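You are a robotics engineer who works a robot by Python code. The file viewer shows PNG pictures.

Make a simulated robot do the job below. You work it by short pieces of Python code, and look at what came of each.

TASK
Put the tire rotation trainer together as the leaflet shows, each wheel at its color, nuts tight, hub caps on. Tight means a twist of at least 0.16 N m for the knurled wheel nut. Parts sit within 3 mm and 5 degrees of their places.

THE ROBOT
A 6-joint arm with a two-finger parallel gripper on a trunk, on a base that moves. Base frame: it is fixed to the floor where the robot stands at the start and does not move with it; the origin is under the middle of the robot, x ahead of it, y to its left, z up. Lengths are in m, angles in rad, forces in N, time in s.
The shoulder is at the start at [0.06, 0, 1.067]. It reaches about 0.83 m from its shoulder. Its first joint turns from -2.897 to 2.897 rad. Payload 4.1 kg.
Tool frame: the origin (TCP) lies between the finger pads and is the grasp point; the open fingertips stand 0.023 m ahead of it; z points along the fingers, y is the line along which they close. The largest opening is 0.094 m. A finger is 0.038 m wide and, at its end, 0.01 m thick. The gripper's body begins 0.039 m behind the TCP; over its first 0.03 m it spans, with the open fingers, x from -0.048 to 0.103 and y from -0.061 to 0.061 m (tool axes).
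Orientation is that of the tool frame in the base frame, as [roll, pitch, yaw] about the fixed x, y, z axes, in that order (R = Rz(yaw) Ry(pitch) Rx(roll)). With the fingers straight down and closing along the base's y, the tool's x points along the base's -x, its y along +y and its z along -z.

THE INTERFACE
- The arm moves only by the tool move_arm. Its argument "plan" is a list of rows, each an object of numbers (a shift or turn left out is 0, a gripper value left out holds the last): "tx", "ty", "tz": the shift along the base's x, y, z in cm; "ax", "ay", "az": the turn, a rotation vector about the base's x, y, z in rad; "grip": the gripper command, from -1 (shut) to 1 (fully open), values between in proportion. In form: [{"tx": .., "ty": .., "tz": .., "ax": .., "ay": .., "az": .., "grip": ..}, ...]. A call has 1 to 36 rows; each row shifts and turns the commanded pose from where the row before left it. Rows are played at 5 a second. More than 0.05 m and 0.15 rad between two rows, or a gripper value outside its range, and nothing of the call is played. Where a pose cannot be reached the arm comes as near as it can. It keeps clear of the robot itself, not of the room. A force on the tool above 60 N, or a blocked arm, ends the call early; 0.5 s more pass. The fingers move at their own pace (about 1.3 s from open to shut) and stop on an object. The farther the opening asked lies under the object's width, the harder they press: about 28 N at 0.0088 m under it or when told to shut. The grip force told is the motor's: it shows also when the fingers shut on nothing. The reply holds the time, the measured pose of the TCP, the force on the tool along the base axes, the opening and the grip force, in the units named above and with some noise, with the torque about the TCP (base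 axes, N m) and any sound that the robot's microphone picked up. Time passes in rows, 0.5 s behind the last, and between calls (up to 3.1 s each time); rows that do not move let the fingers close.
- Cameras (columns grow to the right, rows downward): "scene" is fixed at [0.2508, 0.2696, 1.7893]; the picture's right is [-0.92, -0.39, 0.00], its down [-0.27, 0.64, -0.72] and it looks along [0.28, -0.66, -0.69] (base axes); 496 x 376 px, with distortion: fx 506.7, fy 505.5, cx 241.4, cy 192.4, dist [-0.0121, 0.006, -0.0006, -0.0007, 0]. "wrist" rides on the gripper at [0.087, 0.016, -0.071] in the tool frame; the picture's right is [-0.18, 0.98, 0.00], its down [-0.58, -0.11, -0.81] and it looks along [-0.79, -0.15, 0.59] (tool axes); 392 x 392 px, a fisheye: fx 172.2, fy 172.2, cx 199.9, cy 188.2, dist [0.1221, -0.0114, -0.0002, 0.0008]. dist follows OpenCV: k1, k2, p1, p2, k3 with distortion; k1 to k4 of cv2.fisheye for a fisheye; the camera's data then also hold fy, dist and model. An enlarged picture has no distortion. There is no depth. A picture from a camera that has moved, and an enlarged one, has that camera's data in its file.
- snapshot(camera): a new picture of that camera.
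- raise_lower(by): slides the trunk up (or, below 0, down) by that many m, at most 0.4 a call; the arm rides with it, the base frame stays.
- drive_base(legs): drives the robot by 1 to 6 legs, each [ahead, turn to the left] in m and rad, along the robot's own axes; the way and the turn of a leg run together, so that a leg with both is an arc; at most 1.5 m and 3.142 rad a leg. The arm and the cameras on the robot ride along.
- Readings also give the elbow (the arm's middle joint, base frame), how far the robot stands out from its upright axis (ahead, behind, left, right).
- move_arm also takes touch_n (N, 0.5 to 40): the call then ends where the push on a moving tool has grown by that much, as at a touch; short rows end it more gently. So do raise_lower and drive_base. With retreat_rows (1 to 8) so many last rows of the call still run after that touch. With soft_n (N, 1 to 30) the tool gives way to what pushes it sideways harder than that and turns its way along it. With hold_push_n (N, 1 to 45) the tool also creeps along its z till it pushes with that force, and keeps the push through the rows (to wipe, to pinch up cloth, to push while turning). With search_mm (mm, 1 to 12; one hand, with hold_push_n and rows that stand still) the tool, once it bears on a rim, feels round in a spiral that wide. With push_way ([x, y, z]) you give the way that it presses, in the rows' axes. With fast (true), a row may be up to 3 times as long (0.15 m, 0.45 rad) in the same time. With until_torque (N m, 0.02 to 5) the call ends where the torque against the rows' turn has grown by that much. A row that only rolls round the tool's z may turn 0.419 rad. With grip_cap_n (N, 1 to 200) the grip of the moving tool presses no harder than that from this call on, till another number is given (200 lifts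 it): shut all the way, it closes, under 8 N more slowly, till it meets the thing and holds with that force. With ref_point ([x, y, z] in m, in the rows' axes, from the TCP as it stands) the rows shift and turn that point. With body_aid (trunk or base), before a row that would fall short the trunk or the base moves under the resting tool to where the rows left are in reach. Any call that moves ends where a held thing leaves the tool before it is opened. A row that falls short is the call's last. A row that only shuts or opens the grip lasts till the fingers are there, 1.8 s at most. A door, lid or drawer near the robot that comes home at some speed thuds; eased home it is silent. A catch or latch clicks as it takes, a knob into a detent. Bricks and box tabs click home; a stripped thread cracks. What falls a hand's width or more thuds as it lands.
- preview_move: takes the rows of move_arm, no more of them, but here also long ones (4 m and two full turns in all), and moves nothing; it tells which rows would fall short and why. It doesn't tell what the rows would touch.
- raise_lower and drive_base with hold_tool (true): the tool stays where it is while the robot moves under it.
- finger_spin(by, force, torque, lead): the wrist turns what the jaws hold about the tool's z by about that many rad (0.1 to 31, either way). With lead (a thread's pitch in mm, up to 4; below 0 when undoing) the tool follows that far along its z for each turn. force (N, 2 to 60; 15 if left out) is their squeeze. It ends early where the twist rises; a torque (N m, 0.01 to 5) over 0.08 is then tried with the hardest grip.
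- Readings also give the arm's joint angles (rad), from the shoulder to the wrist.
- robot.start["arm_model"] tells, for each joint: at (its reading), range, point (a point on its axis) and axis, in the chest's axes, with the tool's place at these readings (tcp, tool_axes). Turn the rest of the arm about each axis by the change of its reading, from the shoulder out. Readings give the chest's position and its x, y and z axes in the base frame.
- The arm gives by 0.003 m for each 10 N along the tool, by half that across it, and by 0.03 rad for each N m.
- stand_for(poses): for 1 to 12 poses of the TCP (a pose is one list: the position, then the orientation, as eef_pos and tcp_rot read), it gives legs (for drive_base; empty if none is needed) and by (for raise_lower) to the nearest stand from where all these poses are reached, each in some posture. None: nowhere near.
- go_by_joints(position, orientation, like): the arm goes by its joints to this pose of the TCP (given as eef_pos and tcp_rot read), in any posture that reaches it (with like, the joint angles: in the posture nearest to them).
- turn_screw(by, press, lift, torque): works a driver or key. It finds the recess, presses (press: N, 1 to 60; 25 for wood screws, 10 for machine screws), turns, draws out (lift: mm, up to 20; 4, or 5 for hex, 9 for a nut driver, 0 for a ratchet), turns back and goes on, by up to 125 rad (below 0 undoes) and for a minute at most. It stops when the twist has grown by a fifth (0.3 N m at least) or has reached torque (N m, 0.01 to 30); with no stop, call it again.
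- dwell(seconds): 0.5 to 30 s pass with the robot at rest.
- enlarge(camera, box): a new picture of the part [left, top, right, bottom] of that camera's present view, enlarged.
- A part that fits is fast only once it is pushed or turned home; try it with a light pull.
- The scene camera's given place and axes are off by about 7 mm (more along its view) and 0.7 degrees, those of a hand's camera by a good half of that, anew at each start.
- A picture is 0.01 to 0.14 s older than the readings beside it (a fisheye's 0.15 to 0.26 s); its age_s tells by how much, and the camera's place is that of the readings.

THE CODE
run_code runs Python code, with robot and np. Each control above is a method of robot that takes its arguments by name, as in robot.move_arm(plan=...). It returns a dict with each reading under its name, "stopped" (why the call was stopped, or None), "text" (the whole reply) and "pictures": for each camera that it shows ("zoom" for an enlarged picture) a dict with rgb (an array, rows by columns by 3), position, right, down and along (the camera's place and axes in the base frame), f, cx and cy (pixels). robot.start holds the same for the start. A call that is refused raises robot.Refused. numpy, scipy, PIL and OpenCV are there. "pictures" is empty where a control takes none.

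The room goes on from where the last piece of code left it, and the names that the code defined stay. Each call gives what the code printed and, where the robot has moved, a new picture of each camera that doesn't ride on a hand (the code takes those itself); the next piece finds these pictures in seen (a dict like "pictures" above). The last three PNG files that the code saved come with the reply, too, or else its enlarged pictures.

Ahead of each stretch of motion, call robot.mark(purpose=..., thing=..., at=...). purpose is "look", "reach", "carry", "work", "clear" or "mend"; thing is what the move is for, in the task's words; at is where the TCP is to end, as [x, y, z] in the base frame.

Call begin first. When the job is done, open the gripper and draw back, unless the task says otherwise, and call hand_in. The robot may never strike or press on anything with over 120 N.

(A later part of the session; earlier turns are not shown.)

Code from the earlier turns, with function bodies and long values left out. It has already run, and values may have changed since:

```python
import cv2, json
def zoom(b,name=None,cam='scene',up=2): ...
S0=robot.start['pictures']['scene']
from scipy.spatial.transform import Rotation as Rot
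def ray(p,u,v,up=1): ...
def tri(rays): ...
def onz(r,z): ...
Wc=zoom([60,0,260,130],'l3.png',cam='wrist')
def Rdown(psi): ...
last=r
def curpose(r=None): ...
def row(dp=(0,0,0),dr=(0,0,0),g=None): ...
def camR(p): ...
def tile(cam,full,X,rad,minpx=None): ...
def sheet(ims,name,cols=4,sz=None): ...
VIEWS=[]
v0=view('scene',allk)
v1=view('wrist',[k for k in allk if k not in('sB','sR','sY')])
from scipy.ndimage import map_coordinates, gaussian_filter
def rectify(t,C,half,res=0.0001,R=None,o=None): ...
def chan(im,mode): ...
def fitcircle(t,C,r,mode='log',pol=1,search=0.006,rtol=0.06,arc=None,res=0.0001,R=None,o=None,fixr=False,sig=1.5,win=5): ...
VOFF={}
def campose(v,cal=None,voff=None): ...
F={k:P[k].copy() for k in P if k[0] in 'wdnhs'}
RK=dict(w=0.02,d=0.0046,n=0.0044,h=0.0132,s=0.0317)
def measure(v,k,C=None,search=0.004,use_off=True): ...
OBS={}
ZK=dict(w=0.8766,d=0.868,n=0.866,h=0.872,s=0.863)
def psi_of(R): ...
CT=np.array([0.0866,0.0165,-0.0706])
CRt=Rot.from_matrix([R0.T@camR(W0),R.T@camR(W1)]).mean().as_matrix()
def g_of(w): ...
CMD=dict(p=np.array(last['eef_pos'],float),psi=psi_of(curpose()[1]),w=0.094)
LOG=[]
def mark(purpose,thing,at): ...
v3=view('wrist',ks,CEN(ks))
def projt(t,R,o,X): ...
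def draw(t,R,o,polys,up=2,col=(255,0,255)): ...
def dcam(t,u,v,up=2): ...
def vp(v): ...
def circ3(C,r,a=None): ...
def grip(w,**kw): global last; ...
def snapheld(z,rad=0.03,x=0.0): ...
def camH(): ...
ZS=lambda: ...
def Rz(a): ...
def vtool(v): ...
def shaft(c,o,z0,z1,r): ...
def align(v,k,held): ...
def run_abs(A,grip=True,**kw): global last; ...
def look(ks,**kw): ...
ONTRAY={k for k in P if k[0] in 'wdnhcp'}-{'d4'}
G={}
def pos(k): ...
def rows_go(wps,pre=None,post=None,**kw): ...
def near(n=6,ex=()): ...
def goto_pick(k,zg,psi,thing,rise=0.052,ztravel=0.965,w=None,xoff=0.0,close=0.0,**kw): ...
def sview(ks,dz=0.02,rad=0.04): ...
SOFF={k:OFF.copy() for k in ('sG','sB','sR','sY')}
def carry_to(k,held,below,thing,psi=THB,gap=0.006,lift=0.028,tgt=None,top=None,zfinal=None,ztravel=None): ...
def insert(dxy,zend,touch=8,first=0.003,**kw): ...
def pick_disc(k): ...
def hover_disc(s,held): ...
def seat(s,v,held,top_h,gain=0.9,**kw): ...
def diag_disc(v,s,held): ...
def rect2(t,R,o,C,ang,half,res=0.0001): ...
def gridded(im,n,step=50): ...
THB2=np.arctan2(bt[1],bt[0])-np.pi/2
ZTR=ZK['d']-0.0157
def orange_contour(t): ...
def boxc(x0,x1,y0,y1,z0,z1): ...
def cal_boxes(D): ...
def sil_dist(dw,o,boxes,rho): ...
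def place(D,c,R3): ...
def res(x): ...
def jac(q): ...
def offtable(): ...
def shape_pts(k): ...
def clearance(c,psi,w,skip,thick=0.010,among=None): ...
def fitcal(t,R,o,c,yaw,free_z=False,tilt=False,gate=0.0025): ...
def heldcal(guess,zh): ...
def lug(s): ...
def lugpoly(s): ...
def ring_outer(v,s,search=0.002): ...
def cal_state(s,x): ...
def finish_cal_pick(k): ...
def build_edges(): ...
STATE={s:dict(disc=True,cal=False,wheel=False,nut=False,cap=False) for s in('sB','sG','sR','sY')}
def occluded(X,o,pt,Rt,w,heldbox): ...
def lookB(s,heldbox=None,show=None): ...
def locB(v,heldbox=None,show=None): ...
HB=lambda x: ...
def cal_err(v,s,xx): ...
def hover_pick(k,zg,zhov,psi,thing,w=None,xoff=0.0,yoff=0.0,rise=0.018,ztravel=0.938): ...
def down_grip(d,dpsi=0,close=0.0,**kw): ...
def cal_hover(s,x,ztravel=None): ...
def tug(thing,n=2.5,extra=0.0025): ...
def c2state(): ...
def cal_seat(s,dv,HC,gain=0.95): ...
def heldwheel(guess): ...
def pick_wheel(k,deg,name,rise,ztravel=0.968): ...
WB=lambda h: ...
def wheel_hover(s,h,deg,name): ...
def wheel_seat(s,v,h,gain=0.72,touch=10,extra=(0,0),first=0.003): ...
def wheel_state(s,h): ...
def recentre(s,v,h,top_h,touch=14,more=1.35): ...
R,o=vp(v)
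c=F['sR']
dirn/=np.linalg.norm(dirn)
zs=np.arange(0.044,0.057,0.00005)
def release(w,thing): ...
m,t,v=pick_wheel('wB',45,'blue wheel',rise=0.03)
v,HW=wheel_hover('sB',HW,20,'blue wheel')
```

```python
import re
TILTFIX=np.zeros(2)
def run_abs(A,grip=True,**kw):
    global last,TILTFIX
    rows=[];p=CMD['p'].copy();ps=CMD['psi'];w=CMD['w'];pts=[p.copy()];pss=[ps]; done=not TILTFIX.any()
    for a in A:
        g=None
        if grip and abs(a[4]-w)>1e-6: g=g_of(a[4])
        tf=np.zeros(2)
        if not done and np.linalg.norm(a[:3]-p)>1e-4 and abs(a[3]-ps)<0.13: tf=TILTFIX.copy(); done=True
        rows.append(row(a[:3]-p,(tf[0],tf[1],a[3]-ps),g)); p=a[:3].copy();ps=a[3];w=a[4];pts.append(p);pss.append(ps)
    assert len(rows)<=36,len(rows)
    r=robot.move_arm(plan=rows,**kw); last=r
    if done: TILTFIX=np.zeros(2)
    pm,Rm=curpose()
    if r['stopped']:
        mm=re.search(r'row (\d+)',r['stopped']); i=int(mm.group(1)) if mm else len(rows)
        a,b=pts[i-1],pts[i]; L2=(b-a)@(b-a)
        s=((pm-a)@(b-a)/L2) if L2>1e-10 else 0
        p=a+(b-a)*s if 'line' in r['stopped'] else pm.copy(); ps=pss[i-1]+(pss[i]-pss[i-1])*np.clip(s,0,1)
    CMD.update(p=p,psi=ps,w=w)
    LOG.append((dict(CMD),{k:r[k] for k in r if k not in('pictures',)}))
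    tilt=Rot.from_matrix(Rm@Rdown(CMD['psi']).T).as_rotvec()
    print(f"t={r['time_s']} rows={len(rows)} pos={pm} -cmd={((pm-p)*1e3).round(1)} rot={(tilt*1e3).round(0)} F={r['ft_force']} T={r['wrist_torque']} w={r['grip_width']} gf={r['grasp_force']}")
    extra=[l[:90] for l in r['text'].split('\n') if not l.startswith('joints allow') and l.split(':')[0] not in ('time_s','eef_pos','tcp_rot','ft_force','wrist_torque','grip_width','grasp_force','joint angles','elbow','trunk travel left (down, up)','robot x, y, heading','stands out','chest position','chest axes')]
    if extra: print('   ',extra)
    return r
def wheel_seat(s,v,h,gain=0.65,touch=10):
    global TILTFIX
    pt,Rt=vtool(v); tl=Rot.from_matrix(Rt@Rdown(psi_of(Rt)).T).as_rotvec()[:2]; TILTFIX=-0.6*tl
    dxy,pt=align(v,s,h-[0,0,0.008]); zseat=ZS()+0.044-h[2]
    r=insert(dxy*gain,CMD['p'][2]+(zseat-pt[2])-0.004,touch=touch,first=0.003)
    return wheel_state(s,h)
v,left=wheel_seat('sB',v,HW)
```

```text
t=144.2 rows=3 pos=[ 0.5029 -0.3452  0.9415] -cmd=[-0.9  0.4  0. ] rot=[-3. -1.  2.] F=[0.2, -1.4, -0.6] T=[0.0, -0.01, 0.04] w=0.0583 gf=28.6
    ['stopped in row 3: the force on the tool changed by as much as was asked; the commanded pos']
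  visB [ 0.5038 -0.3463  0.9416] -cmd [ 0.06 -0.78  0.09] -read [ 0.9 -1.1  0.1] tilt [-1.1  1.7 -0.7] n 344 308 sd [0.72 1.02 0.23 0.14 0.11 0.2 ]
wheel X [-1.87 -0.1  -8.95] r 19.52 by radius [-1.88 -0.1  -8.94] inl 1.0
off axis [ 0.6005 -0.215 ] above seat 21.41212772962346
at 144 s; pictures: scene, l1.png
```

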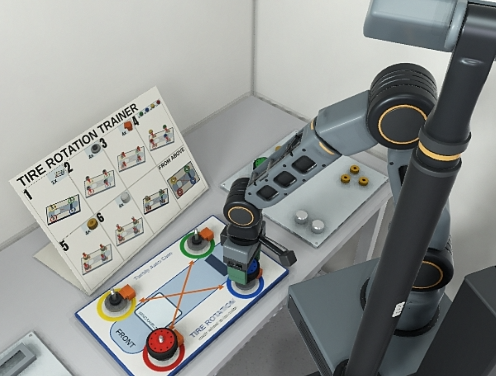

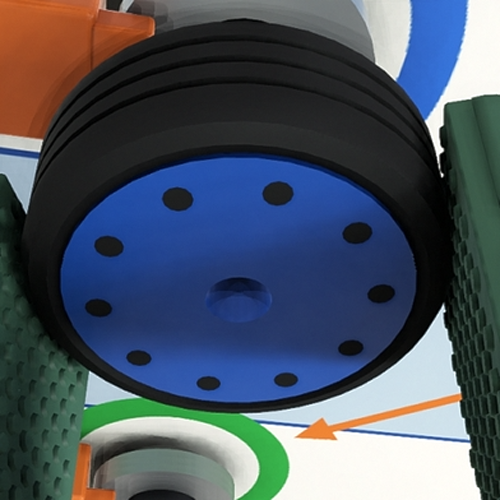

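```python
def recentre(s,v,h,top_h,touch=12,more=1.25):
    dxy,pt=align(v,s,h); f=np.array(last['ft_force'][:2]); f=f*max(0,1-1.0/(np.linalg.norm(f)+1e-9)); d=np.r_[dxy+f*0.00015,0]*more; print('shift',d*1e3)
    zseat=ZS()+top_h-h[2]; p=CMD['p'].copy(); ps=CMD['psi']; w=CMD['w']; zend=p[2]+(zseat-pt[2])-0.0025
    return run_abs(np.array([np.r_[p+d*0.7+[0,0,-0.0003],ps,w],np.r_[p+d+[0,0,-0.001],ps,w],np.r_[p+d+[0,0,-0.003],ps,w],np.r_[(p+d)[:2],zend,ps,w]]),touch_n=touch)
recentre('sB',v,HW,0.044)
v,left=wheel_state('sB',HW)
```

```text
shift [ 0.7612 -0.3349  0.    ]
t=146.1 rows=4 pos=[ 0.5047 -0.3466  0.9197] -cmd=[ 0.2 -0.7  2.1] rot=[-1.  1.  2.] F=[-0.5, -0.2, 3.9] T=[0.05, 0.0, 0.0] w=0.0583 gf=27.9
  visB [ 0.505  -0.3464  0.9199] -cmd [ 0.45 -0.56  2.25] -read [0.3 0.2 0.2] tilt [-0.2  1.4 -0. ] n 201 196 sd [0.87 1.27 0.37 0.15 0.13 0.2 ]
wheel X [-1.87 -0.11 -8.95] r 19.52 by radius [-1.85 -0.11 -8.98] inl 0.9
off axis [-0.5866 -0.0856] above seat -0.35596095747943146
at 146 s; pictures: scene, l1.png
```

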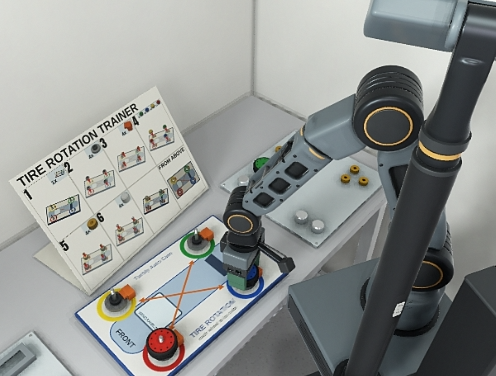

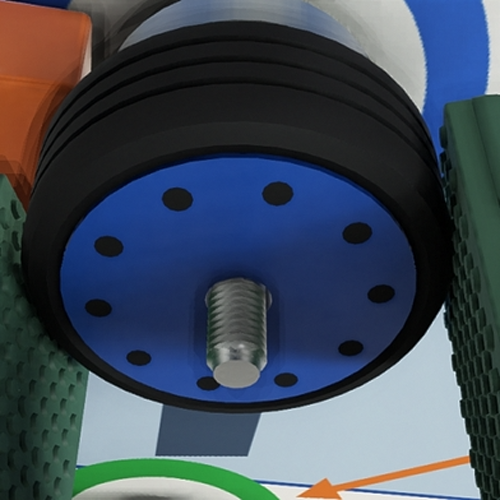

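```python
STATE['sB']['wheel']=True
OFF=np.array([0.001,-0.001,0.0003])
release(0.074,'blue wheel')
m,t,v=pick_wheel('wG',0,'green wheel',rise=0.03,ztravel=0.955)
HW=m['Xr'].copy()
SOFF['sG']=np.array([0.0007,-0.001,0.0])
v,HW=wheel_hover('sG',HW,0,'green wheel')
```

```text
t=147.3 grip pos=[0.5047, -0.3465, 0.9196] F=[-0.5, -0.2, 0.7] T=[-0.04, -0.02, 0.02] w=0.0738 gf=0.1 stop=None []
t=151.8 rows=16 pos=[ 0.6036 -0.7231  0.8882] -cmd=[-2.  -0.8 -0.8] rot=[-0. -5. -0.] F=[-1.1, -0.7, 0.5] T=[0.04, -0.01, -0.03] w=0.0585 gf=28.1
  vis [ 0.6047 -0.7229  0.8881] -cmd [-0.88 -0.61 -0.89] -read [ 1.07  0.18 -0.11] tilt [-1.6 -2.  -0.5] ['h2', 'h1', 'wY', 'n1'] cost 11.5
expected [ 1.8797  0.31   -8.8117]
wheel X [ 2.16 -0.19 -8.81] r 19.49 by radius [ 2.3  -0.21 -8.93] inl 1.0
t=154.9 rows=13 pos=[ 0.6454 -0.4002  0.9572] -cmd=[ 0.   0.  -3.5] rot=[ 0. -3. -0.] F=[0.8, 0.0, -0.6] T=[-0.05, 0.03, 0.03] w=0.0585 gf=28.2
  visB [ 0.6464 -0.4007  0.9587] -cmd [ 1.06 -0.42 -1.91] -read [ 1.  -0.5  1.5] tilt [-0.5 -2.7 -2.1] n 379 276 sd [0.93 1.12 0.3  0.18 0.16 0.15]
wheel X [ 2.31 -0.21 -8.93] r 19.52 by radius [ 2.33 -0.22 -8.95] inl 1.0
to axis [-0.472  -0.5403]
at 155 s; pictures: scene, l2.png, l1.png
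```

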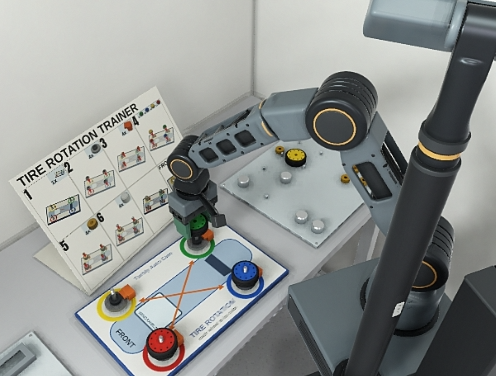

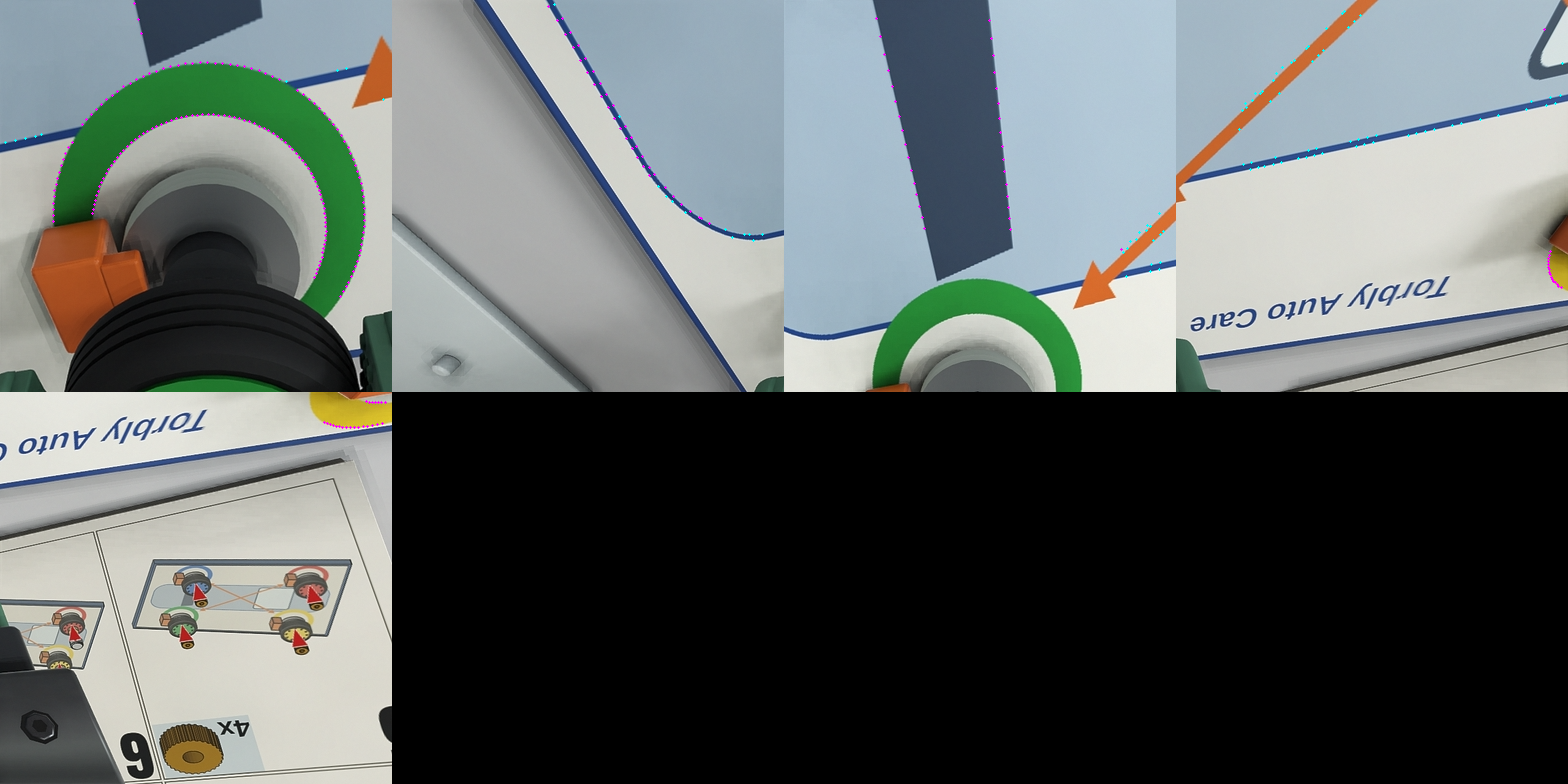

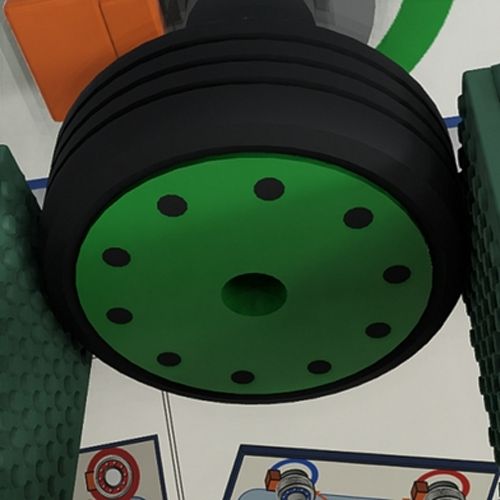

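```python
def wheel_seat(s,v,h,gain=0.8,touch=10):
    dxy,pt=align(v,s,h-[0,0,0.012]); zseat=ZS()+0.044-h[2]
    r=insert(dxy*gain,CMD['p'][2]+(zseat-pt[2])-0.003,touch=touch,first=0.003)
    v,left=wheel_state(s,h)
    if 18<left<25:
        recentre(s,v,h,0.044); v,left=wheel_state(s,h)
    return v,left
v,left=wheel_seat('sG',v,HW,gain=0.95)
```

```text
t=157.1 rows=3 pos=[ 0.645  -0.4012  0.9194] -cmd=[ 0.1 -0.4  0.3] rot=[-0. -5. -0.] F=[2.3, 0.2, 0.3] T=[-0.01, -0.03, 0.0] w=0.0585 gf=27.3
  visB [ 0.646  -0.4009  0.9198] -cmd [ 1.01 -0.14  0.68] -read [1.  0.3 0.4] tilt [-1.6 -4.3 -2.7] n 337 210 sd [1.27 1.29 0.96 0.18 0.18 0.17]
wheel X [ 2.35 -0.22 -8.95] r 19.53 by radius [ 2.32 -0.21 -8.92] inl 0.9
off axis [ 0.054  -0.3141] above seat -0.3771593211004537
at 157 s; pictures: scene, l1.png
```

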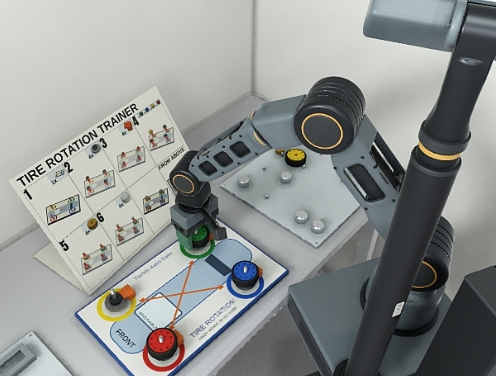

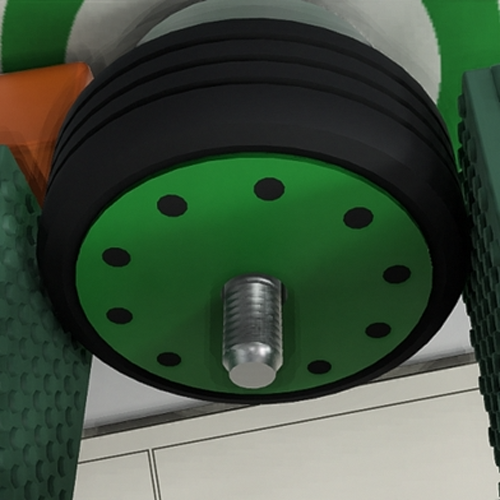

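```python
STATE['sG']['wheel']=True
S=zoom([215,115,395,255],'l1.png')
print([(a,clearance(F['wY'],THB2+np.radians(a),0.074,'wY',thick=0.011)[0]) for a in range(-30,46,5)])
```

```text
[(-30, (8.4, 'p1')), (-25, (11.9, 'p1')), (-20, (15.3, 'p1')), (-15, (18.7, 'p1')), (-10, (22.1, 'p1')), (-5, (20.9, 'h2')), (0, (20.3, 'h2')), (5, (20.6, 'h2')), (10, (21.8, 'h2')), (15, (20.5, 'p2')), (20, (17.0, 'p2')), (25, (13.5, 'p2')), (30, (10.0, 'p2')), (35, (6.4, 'p2')), (40, (2.9, 'p2')), (45, (-0.4, 'p2'))]
at 157 s; pictures: l1.png
```

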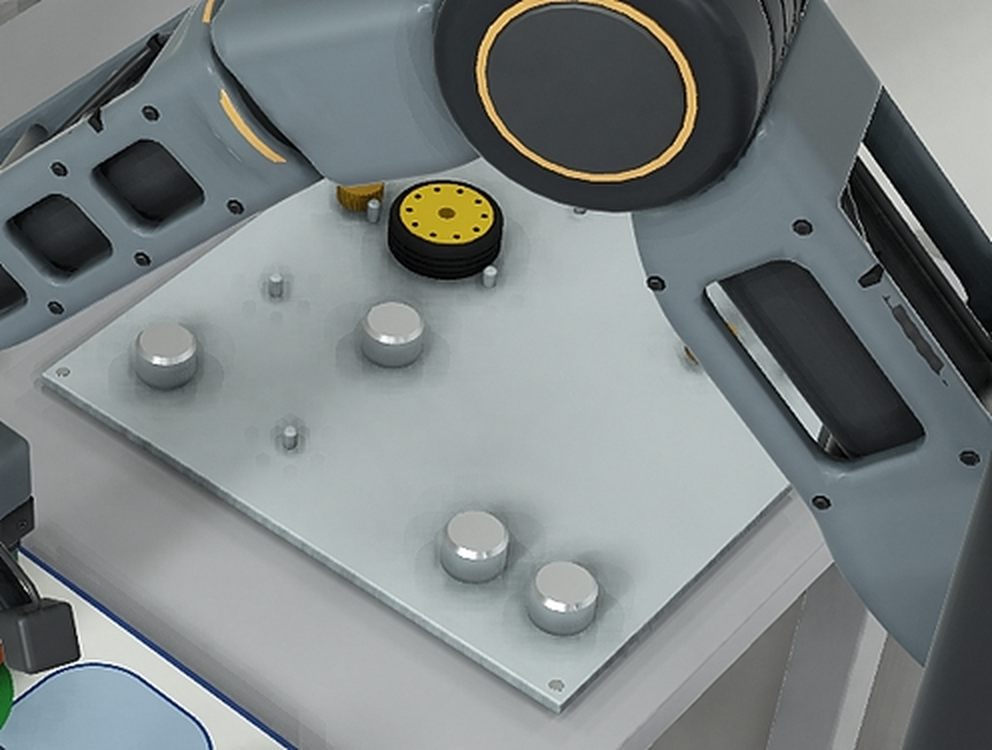

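```python
G['p5']=F['wG'].copy(); G['p6']=F['wB'].copy(); ONTRAY|={'p5','p6'}
OFF=np.array([0.0007,-0.0007,0.0])
release(0.074,'green wheel')
m,t,v=pick_wheel('wY',0,'yellow wheel',rise=0.03,ztravel=0.955)
HW=m['Xr'].copy()
SOFF['sY']=np.array([0.0005,-0.0008,-0.0005])
v,HW=wheel_hover('sY',HW,0,'yellow wheel')
```

```text
t=157.9 grip pos=[0.646, -0.4011, 0.92] F=[-0.8, -0.9, 0.1] T=[0.04, 0.02, 0.01] w=0.0737 gf=0.1 stop=None []
t=162.6 rows=16 pos=[ 0.5381 -0.7944  0.8871] -cmd=[-1.  -0.4 -2.2] rot=[-0. -5.  2.] F=[-1.1, -0.2, 0.2] T=[0.02, -0.03, 0.03] w=0.0572 gf=27.8
  vis [ 0.539  -0.7956  0.887 ] -cmd [-0.12 -1.6  -2.3 ] -read [ 0.85 -1.22 -0.12] tilt [-2.8 -4.5 -1.3] ['h2', 'h1'] cost 1.5
expected [ 0.4041  1.1459 -7.6991]
wheel X [-0.6 -0.2 -7.7] r 19.48 by radius [-0.4  -0.24 -7.88] inl 1.0
t=167.2 rows=20 pos=[ 0.7286 -0.1859  0.9563] -cmd=[-1.5  0.6 -3.8] rot=[ 2. -2.  3.] F=[0.0, 0.5, -0.2] T=[0.0, 0.02, -0.04] w=0.0572 gf=27.8
  visB [ 0.728  -0.186   0.9566] -cmd [-2.14  0.47 -3.46] -read [-0.6 -0.1  0.3] tilt [-0.3 -2.3 -1.3] n 742 522 sd [0.5  0.79 0.19 0.14 0.08 0.12]
wheel X [-0.42 -0.26 -7.88] r 19.49 by radius [-0.27 -0.29 -8.01] inl 1.0
to axis [ 2.4683 -1.1686]
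at 167 s; pictures: scene, l2.png, l1.png
```

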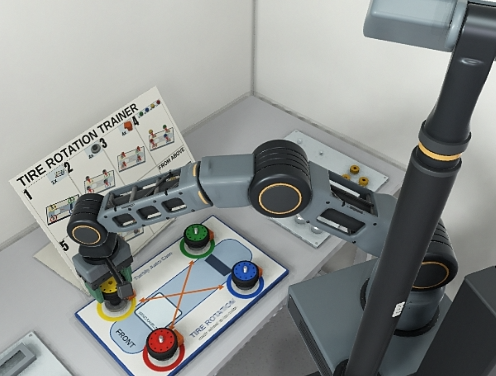

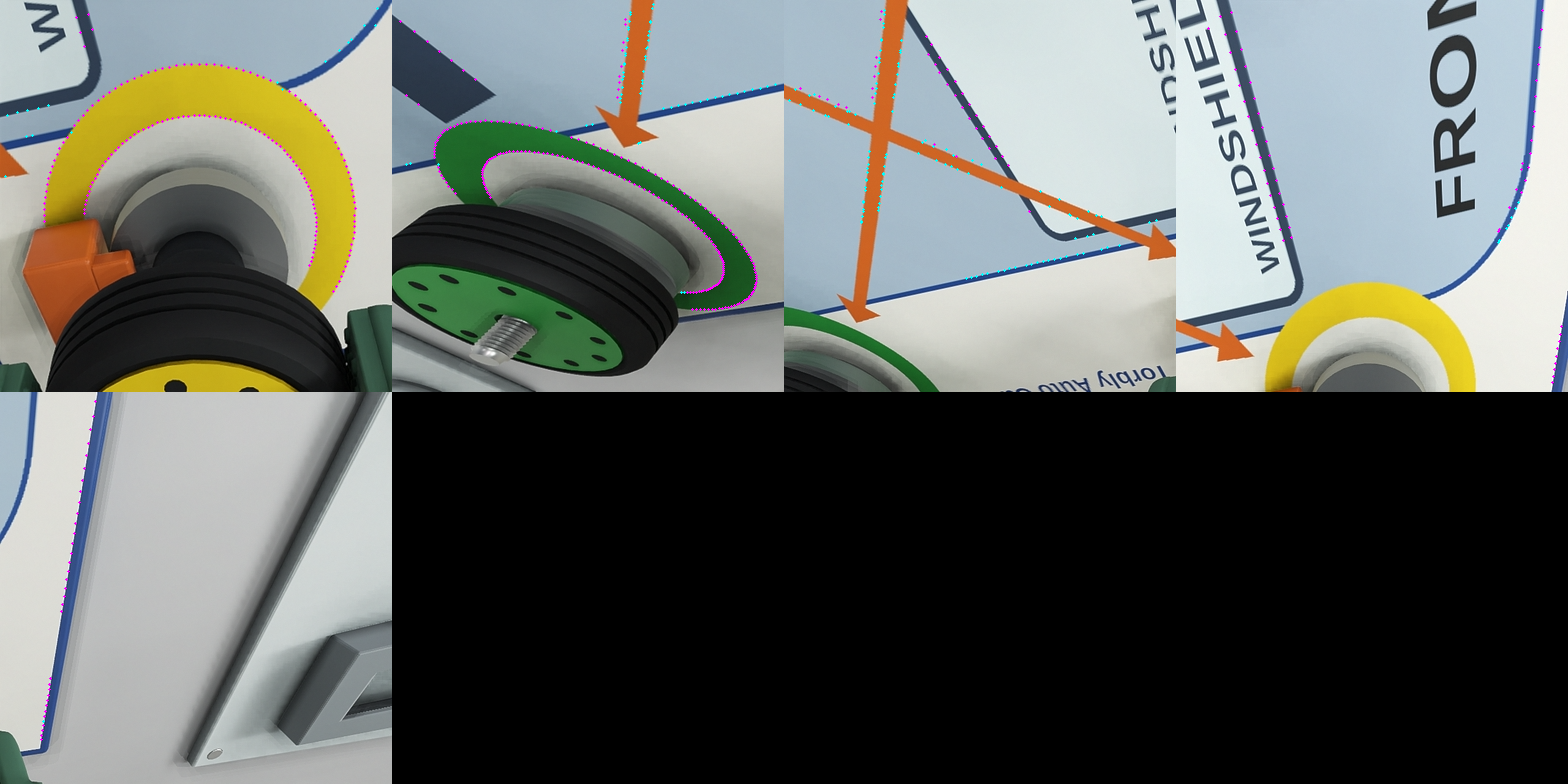

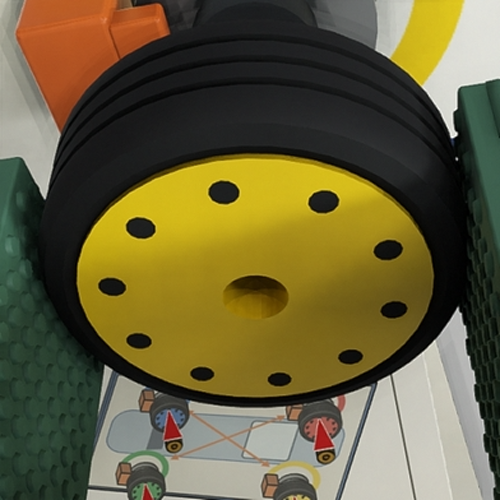

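```python
def wheel_seat(s,v,h,gain=0.8,touch=10,first=0.003):
    dxy,pt=align(v,s,h-[0,0,0.012]); zseat=ZS()+0.0437-h[2]
    r=insert(dxy*gain,CMD['p'][2]+(zseat-pt[2])-0.004,touch=touch,first=first)
    v,left=wheel_state(s,h)
    if 18<left<25:
        recentre(s,v,h,0.0437); v,left=wheel_state(s,h)
    return v,left
v,left=wheel_seat('sY',v,HW,gain=0.72,first=0.0003)
```

```text
t=169.2 rows=3 pos=[ 0.7301 -0.1883  0.9411] -cmd=[-1.8 -1.   0. ] rot=[ 8. -6.  1.] F=[0.0, 2.2, 1.1] T=[0.11, -0.01, 0.0] w=0.0572 gf=27.6
    ['stopped in row 3: the force on the tool changed by as much as was asked; the commanded pos']
  visB [ 0.7309 -0.1884  0.9408] -cmd [-0.98 -1.1  -0.26] -read [ 0.8 -0.1 -0.3] tilt [ 6.3 -6.3 -1.1] n 668 515 sd [0.47 0.78 0.19 0.12 0.07 0.11]
wheel X [-0.27 -0.27 -8.01] r 19.52 by radius [-0.27 -0.27 -8.  ] inl 1.0
off axis [-0.4721  1.1656] above seat 21.607249825690996
shift [-0.5806  1.703   0.    ]
t=170.7 rows=4 pos=[ 0.7322 -0.1869  0.9401] -cmd=[ 0.9 -1.3  0. ] rot=[ 3. -3.  1.] F=[-0.3, -0.4, 0.8] T=[-0.08, 0.0, 0.0] w=0.0572 gf=27.7
    ['stopped in row 4: the force on the tool changed by as much as was asked; the commanded pos']
  visB [ 0.7306 -0.1881  0.9402] -cmd [-0.71 -2.46  0.05] -read [-1.6 -1.2  0.1] tilt [ 2.2 -1.2 -1.5] n 717 498 sd [0.49 0.78 0.2  0.12 0.07 0.12]
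wheel X [-0.26 -0.28 -8.01] r 19.52 by radius [-0.27 -0.28 -8.  ] inl 1.0
off axis [-0.1224  0.8704] above seat 20.915282746388026
at 171 s; pictures: scene, l1.png
```

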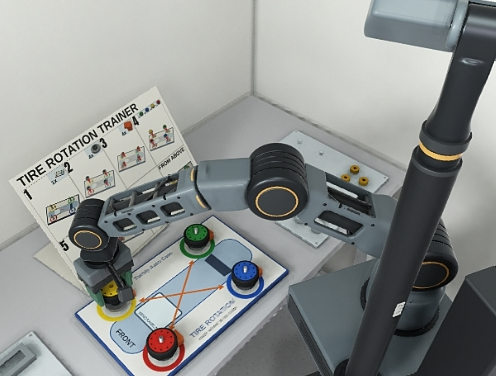

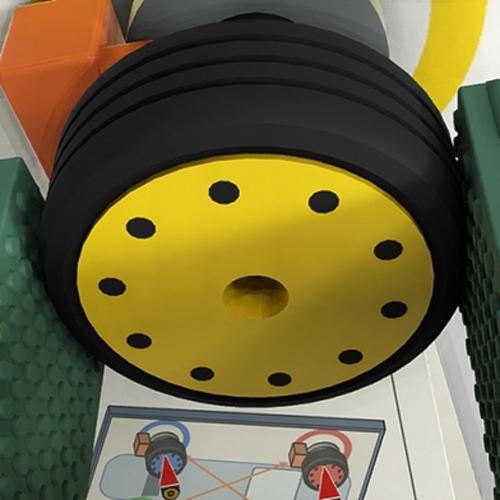

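```python
recentre('sY',v,HW,0.0437,more=1.3); v,left=wheel_state('sY',HW)
```

```text
shift [-0.1459  1.1442  0.    ]
t=172.5 rows=4 pos=[ 0.7289 -0.1865  0.9189] -cmd=[-2.3 -2.   2.5] rot=[ 2. -4.  3.] F=[-0.9, -1.7, 5.3] T=[-0.07, 0.01, -0.02] w=0.0572 gf=27.8
  visB [ 0.7309 -0.1869  0.9187] -cmd [-0.33 -2.4   2.3 ] -read [ 2.  -0.4 -0.2] tilt [ 1.1 -2.2 -1.3] n 620 483 sd [0.47 0.76 0.21 0.11 0.06 0.12]
wheel X [-0.24 -0.29 -8.01] r 19.54 by radius [-0.3  -0.28 -7.95] inl 0.9
off axis [-0.3319 -0.3404] above seat -0.4967064617262401
at 173 s; pictures: scene, l1.png
```

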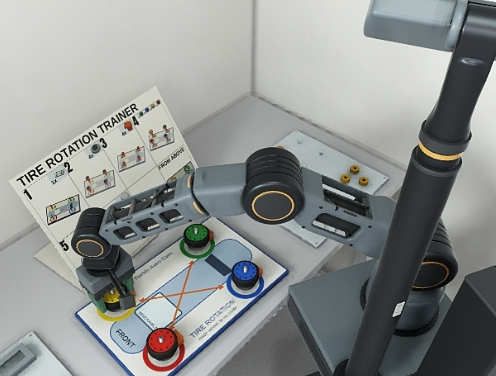

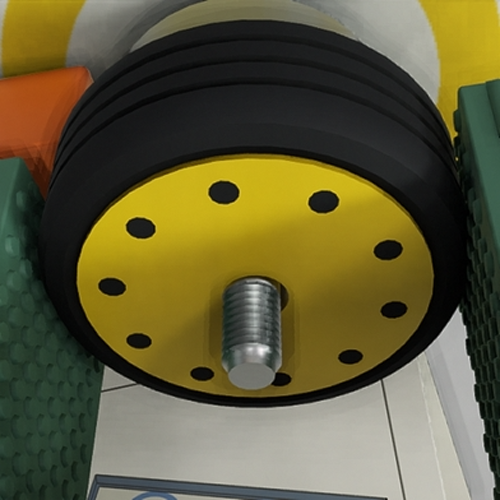

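```python
STATE['sY']['wheel']=True
rowsA=[];rowsb=[];info=[]
for vv in VIEWS:
    if vv['cam']!='wrist' or vv['id'] not in VOFF or vv['id']==2: continue
    if not (vv.get('board') or sum(i==vv['id'] for i,_ in OBS)>=2): continue
    pt,Rt=vtool(vv); ps=psi_of(Rt); Rr=camR(vv['full'])@CRt.T; pc=vv['full']['position']-Rt@CT; pe=np.array(vv['read']['eef_pos'])
    for pr in (pc,pe):
        e=(pr-pt)[:2]; Rp=Rz(ps)[:2,:2]; q=pt[:2]-[0.55,-0.5]
        rowsA.append(np.c_[np.eye(2),Rp,[-q[1],q[0]],q]); rowsb.append(e)
    info.append((vv['id'],round(ps,2),((pc-pt)*1e3).round(1),((pe-pt)*1e3).round(1)))
for nm,sl in (('cam',slice(0,None,2)),('eef',slice(1,None,2))):
    A=np.concatenate(rowsA[sl]); b=np.concatenate(rowsb[sl]); x,*_=np.linalg.lstsq(A,b,rcond=None); sd=np.std(b-A@x); print(nm,(x*1e3).round(2),'sd',(np.sqrt(np.diag(np.linalg.inv(A.T@A)))*sd*1e3).round(2),round(sd*1e3,2),len(b)//2)
# leaflet plane
R,o=vp(v0)
def sray(u,v,up):
    d=camR(S0).T@ray(S0,u,v,up)[1]; return o,R@d
BL=onz(sray(268,885,3),ZTR-0.004); BR=onz(sray(627,568,3),ZTR-0.004)
R1,o1=campose(VIEWS[2]); TR,e=tri([sray(468,259,3),(o1,R1@dcam(Wc,312,777))]); nrm=np.cross(BR-BL,TR-BR); nrm/=np.linalg.norm(nrm); print(BL,BR,TR,nrm)
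for s in ('sY','sG'):
    for z in (0.94,0.977,1.0): print(s,z,'horizontal gap',round(abs((np.r_[F[s][:2],z]-BL)@nrm)/np.hypot(*nrm[:2]),3))
```

```text
cam [-0.28  0.57  0.26 -0.31 -0.26 -0.2 ] sd [0.13 0.13 0.14 0.14 0.34 0.34] 0.61 48
eef [-1.02  0.65  0.66 -0.11 -0.49  0.1 ] sd [0.16 0.16 0.17 0.17 0.42 0.42] 0.75 48
[ 0.8062 -0.1917  0.8534] [ 0.7139 -0.5969  0.8534] [ 0.8625 -0.6323  1.1125] [-0.84    0.1914  0.5077]
sY 0.94 horizontal gap 0.126
sY 0.977 horizontal gap 0.148
sY 1.0 horizontal gap 0.162
sG 0.94 horizontal gap 0.158
sG 0.977 horizontal gap 0.18
sG 1.0 horizontal gap 0.194
at 173 s; pictures: none, as the robot has not moved
```

```python
AX=np.array([0.00055,-0.00015,0])
def hover_round(k,zg,zhov,deg,thing,w,rise,ztravel=0.968):
    global TILTFIX
    psi=THB2+np.radians(deg); p=CMD['p'].copy(); tgt=np.r_[pos(k)[:2],zg]-Rz(psi)@AX; g=np.r_[tgt[:2],zhov]-OFF
    mark('reach',thing,tgt); ztop=max(p[2]+rise+0.02,ztravel)
    run_abs(rows_go([(p+[0,0,rise],None,None,0),([*p[:2],ztop],None,None,0.02),([*g[:2],ztravel],psi,w if abs(w-CMD['w'])>1e-4 else None,0.04),(g,None,None)]))
    v=look(list(dict.fromkeys([k]+near(7)))); pt,Rt=vtool(v); print('to go',(tgt-pt)*1e3)
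    return v,tgt-pt
OFF=np.array([0.0003,-0.0015,-0.0003])
release(0.072,'yellow wheel')
v,d=hover_round('n4',ZK['n']+0.013,ZK['n']+0.030,0,'wheel nut',0.035,rise=0.03)
sheet([v['tiles']['n4'],cv2.resize(v['full']['rgb'],None,fx=1,fy=1)],'l1.png',cols=2,sz=600)
```

```text
t=173.6 rows=2 pos=[ 0.73   -0.1863  0.9182] -cmd=[-1.2 -1.8  0. ] rot=[ 0. -3.  1.] F=[-0.7, -0.2, -0.4] T=[0.02, -0.01, 0.01] w=0.0723 gf=0.1
t=178.5 rows=22 pos=[ 0.3409 -0.7732  0.902 ] -cmd=[-0.6  0.7  0.4] rot=[ 0. -3.  3.] F=[0.2, 0.9, 0.7] T=[0.0, -0.01, 0.0] w=0.0344 gf=0.0
  vis [ 0.3412 -0.7734  0.902 ] -cmd [-0.31  0.56  0.43] -read [ 0.33 -0.15 -0.01] tilt [ 0.9 -2.1 -1.2] ['n4'] cost 0.6
to go [  0.6113  -2.0562 -17.7309]
at 178 s; pictures: scene, l1.png
```

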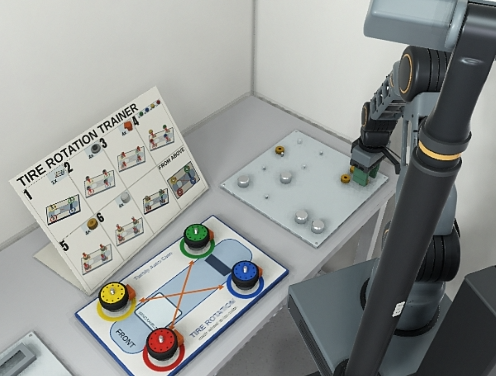

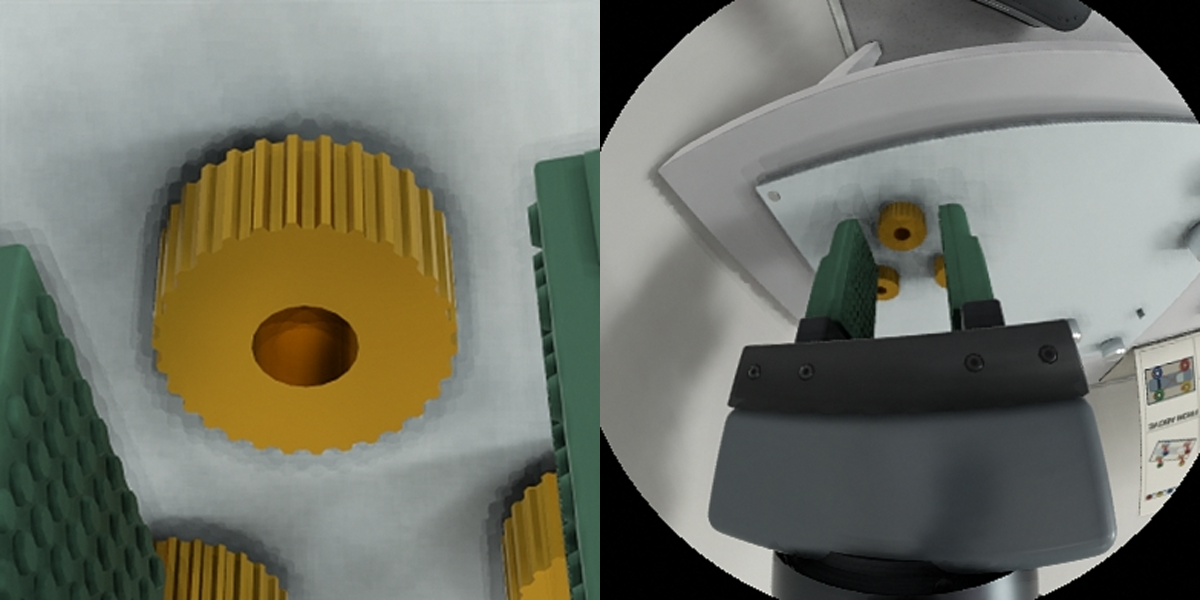

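```python
NR={}
def nut_outer(t,R,o,C):
    """outer knurl envelope on the far half, against the background"""
    im,ok,n=rectify(t,C,0.017,0.0001,R,o); I=gaussian_filter(chan(im,'rb'),1.0)
    away=np.arctan2(C[1]-o[1],C[0]-o[0]); A=away+np.linspace(-1.25,1.25,400); rr=np.arange(105,145,.25)
    pr=map_coordinates(I,[n-rr[None]*np.sin(A)[:,None],n+rr[None]*np.cos(A)[:,None]],order=1); hi_=pr[:,:12].mean(1); lo_=pr[:,-12:].mean(1)
    re_=rr[0]+0.25*np.clip((pr-lo_[:,None])/(hi_-lo_+1e-6)[:,None],0,1).sum(1); good=(hi_-lo_>40)&(lo_>-12)&(lo_<15)
    if good.sum()<100: return None
    # with the centre fixed on the hole's ray the mean radius gives the scale
    return re_[good].mean()*1e-4
for vv,k in ((v3,'n2'),(v3,'n3'),(v3,'n4'),(v1,'n4'),(VIEWS[9],'n4'),(VIEWS[9],'n3'),(v,'n4')):
    R,o=vp(vv); mm=measure(vv,k,search=0.002); print(vv['id'],k,round(mm['r']*1e3,3),round(nut_outer(vv['tiles'][k],R,o,mm['X'])*1e3,3))
```

```text
3 n2 4.333 12.148
3 n3 4.347 12.19
3 n4 4.337 12.161
1 n4 4.336 12.168
9 n4 4.339 12.186
9 n3 4.341 12.176
57 n4 4.347 12.157
at 178 s; pictures: none, as the robot has not moved
```

```python
NRO=0.01217
def heldnut(guess):
    t,full=snapheld(-guess[2]+0.003,0.02,x=-guess[0]); R,o=camH()
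    m=fitcircle(t,guess,RK['n'],'max',1,search=0.004,rtol=0.05,R=R,o=o)
    ro=nut_outer(t,R,o,m['X']); sc=(0.25*RK['n']/m['r']+0.75*NRO/ro) if ro else RK['n']/m['r']
    X=o+(m['X']-o)*sc; print('nut',(X*1e3).round(2),'r',round(m['r']*1e3,3),ro and round(ro*1e3,3),'inl',round(m['inl'],2)); return X,t
down_grip(d*[0.8,0.8,1],close=None)
X,t=heldnut(np.array([0.0005,0,-0.013])); sheet([t],'l1.png',sz=500)
```

```text
t=179.7 rows=4 pos=[ 0.3416 -0.7759  0.8825] -cmd=[-0.4 -0.3 -1.3] rot=[ 0. -3.  1.] F=[-0.3, 0.0, 0.6] T=[0.01, 0.03, -0.04] w=0.0344 gf=0.1
nut [ -0.5    0.69 -13.4 ] r 4.328 12.104 inl 1.0
at 180 s; pictures: scene, l1.png
```

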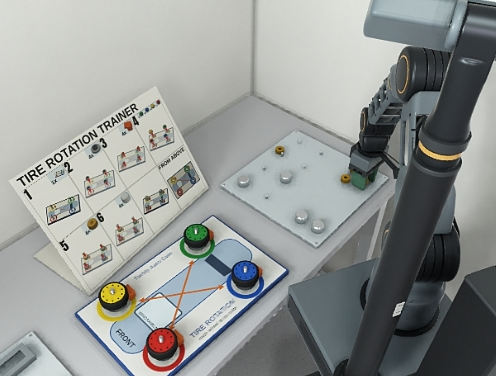

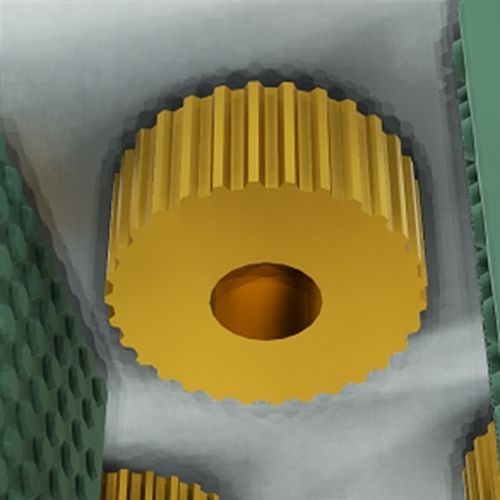

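```python
def centre_close(X,gain=1.0,thr=0.0004):
    e=(X-AX)*[1,0.5,0]*gain; p=CMD['p'].copy(); ps=CMD['psi']
    if abs(e[0])>thr:
        q=p+Rz(ps)@e; run_abs(np.array([np.r_[q,ps,CMD['w']],np.r_[q,ps,0.0]]))
    else: grip(0.0)
    X,t=heldnut(X*[1,0,1]); assert 0.021<last['grip_width']<0.027
    return X,t
HN,t=centre_close(X); ONTRAY.discard('n4')
NB=lambda h:(h[0],0.013,h[2]-0.014,h[2])
def nut_hover(s,h,deg=0):
    below=-h[2]+0.0139
    carry_to(s,h,below,'wheel nut',psi=THB2+np.radians(deg),zfinal=ZS()+0.052+below,gap=0.007)
    v=lookB(s,NB(h)); h,t=heldnut(h); pt,Rt=vtool(v)
    print('to axis',align(v,s,h-[0,0,0.012])[0]*1e3,'bottom over tip',(pt[2]+h[2]-0.0139-ZS()-0.057)*1e3)
    t=tile('wrist',v['full'],F[s]+[0,0,0.06],0.025); R,o=vp(v); c=F[s]
    sheet([draw(t,R,o,[circ3(c+[0,0,.057],.003)]+shaft(c,o,.044,.055,.004))],'l1.png')
    return v,h
SOFF['sB']=np.array([0.0003,-0.0005,0.0])
v,HN=nut_hover('sB',HN)
```

```text
t=180.6 rows=2 pos=[ 0.3402 -0.775   0.8845] -cmd=[-1.  -0.2  0.7] rot=[ 0. -3.  1.] F=[-0.2, 0.3, -0.2] T=[0.03, -0.01, 0.0] w=0.024 gf=28.0
nut [  1.1   -0.15 -13.8 ] r 4.337 12.093 inl 1.0
t=184.2 rows=16 pos=[ 0.501  -0.3484  0.9588] -cmd=[-0.3 -2.8  0.4] rot=[ 0. -3.  1.] F=[0.9, 0.9, -0.2] T=[-0.04, 0.02, 0.02] w=0.024 gf=28.0
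  visB [ 0.4997 -0.3488  0.9592] -cmd [-1.54 -3.17  0.79] -read [-1.3 -0.4  0.4] tilt [ 0.5 -1.4 -1.2] n 586 347 sd [0.44 0.74 0.34 0.1  0.1  0.17]
nut [  0.98  -0.16 -13.63] r 4.349 None inl 1.0
to axis [1.9191 2.6302] bottom over tip 7.4685110003616595
at 184 s; pictures: scene, l1.png
```

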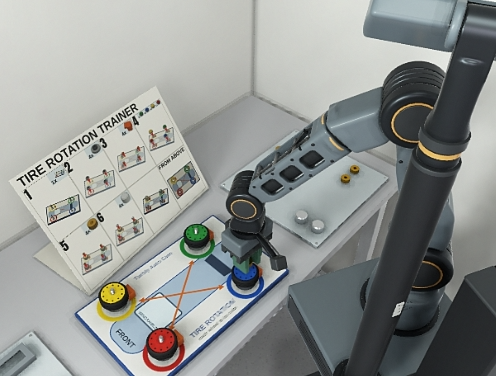

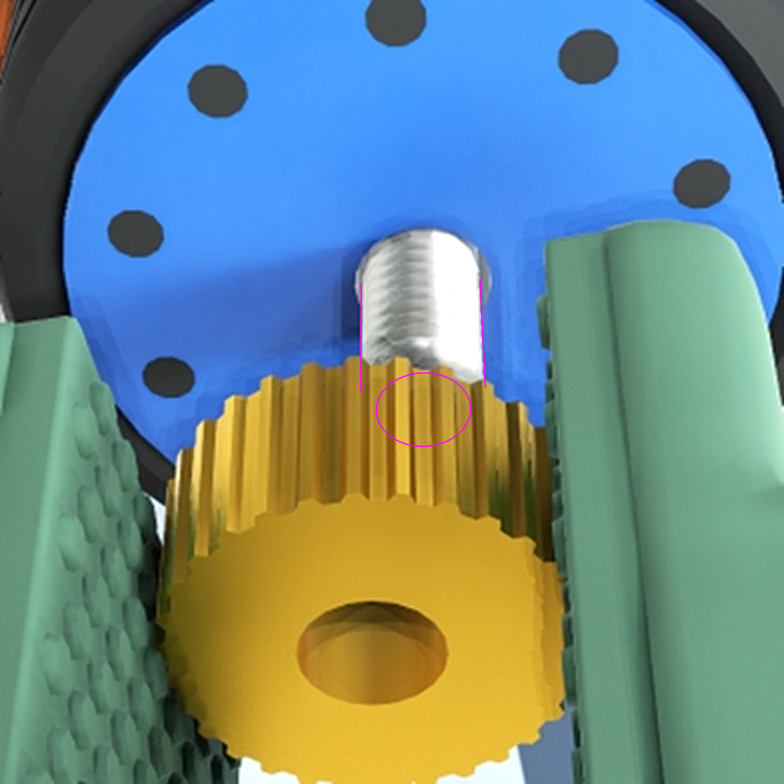

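```python
HN=np.array([0.0008,-0.00016,-0.0134])
def nut_state(s,h,show=True,remeasure=False):
    v=lookB(s,NB(h)); pt,Rt=vtool(v)
    if remeasure: h,t=heldnut(h)
    dxy=align(v,s,h-[0,0,0.008])[0]; gap=pt[2]+h[2]-0.0139-ZS()-0.057
    print('to axis',dxy*1e3,'bottom over tip',round(gap*1e3,2))
    if show:
        t=tile('wrist',v['full'],F[s]+[0,0,0.058],0.022); R,o=vp(v); c=F[s]
        sheet([draw(t,R,o,[circ3(c+[0,0,.057],.003)]+shaft(c,o,.044,.055,.004))],'l1.png')
    return v,dxy,gap
def step(d,n=2,**kw):
    p=CMD['p'].copy(); d=np.array(d,float)
    return run_abs(np.array([np.r_[p+d*([1,1,(i+1)/n]),CMD['psi'],CMD['w']] for i in range(n)]),**kw)
dxy=align(v,'sB',HN-[0,0,0.012])[0]
step([*(dxy*0.72),-0.006])
v,dxy,gap=nut_state('sB',HN)
```

```text
t=184.9 rows=2 pos=[ 0.5002 -0.3457  0.9522] -cmd=[-2.6 -2.  -0.2] rot=[ 1. -2.  3.] F=[0.1, -0.3, -0.1] T=[0.0, -0.02, 0.01] w=0.024 gf=28.3
  visB [ 0.5012 -0.3465  0.9542] -cmd [-1.57 -2.77  1.76] -read [ 1.  -0.8  2. ] tilt [ 1.2 -3.4 -0.9] n 455 312 sd [0.5  0.77 0.32 0.1  0.1  0.17]
to axis [0.5718 0.3052] bottom over tip 2.66
at 185 s; pictures: scene, l1.png
```

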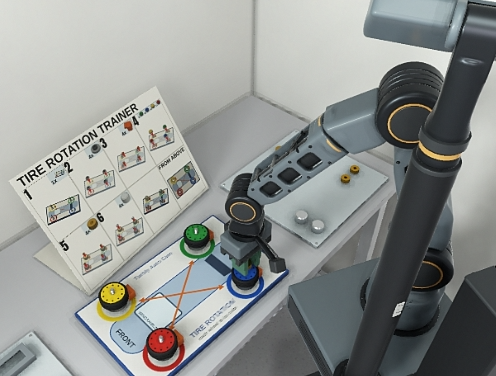

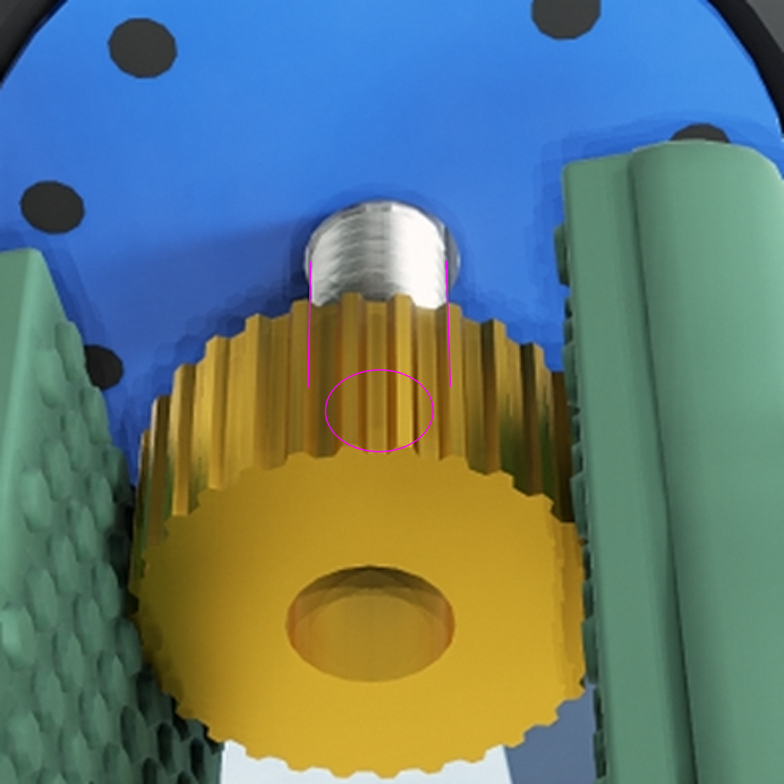

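```python
p=CMD['p'].copy(); ps=CMD['psi']; w=CMD['w']; d=np.r_[dxy*0.8,0]
r=run_abs(np.array([np.r_[p+d+[0,0,-z],ps,w] for z in (0.002,0.005,0.008,0.011,0.014,0.017)]),touch_n=5)
v,dxy,gap=nut_state('sB',HN,remeasure=False); X,t=heldnut(HN)
```

```text
t=186.4 rows=6 pos=[ 0.5012 -0.3457  0.9421] -cmd=[-2.  -2.2  0. ] rot=[-1. -2. -0.] F=[0.6, -1.2, 1.4] T=[-0.06, 0.03, 0.03] w=0.024 gf=27.7
    ['stopped in row 5: the force on the tool changed by as much as was asked; the commanded pos']
  visB [ 0.5017 -0.3462  0.9429] -cmd [-1.5  -2.7   0.77] -read [ 0.5 -0.5  0.8] tilt [ 1.2 -2.5 -1.8] n 510 370 sd [0.95 0.98 0.44 0.14 0.15 0.17]
to axis [ 0.0698 -0.0118] bottom over tip -8.66
nut [  0.88  -0.14 -13.61] r 4.329 None inl 1.0
at 186 s; pictures: scene, l1.png
```

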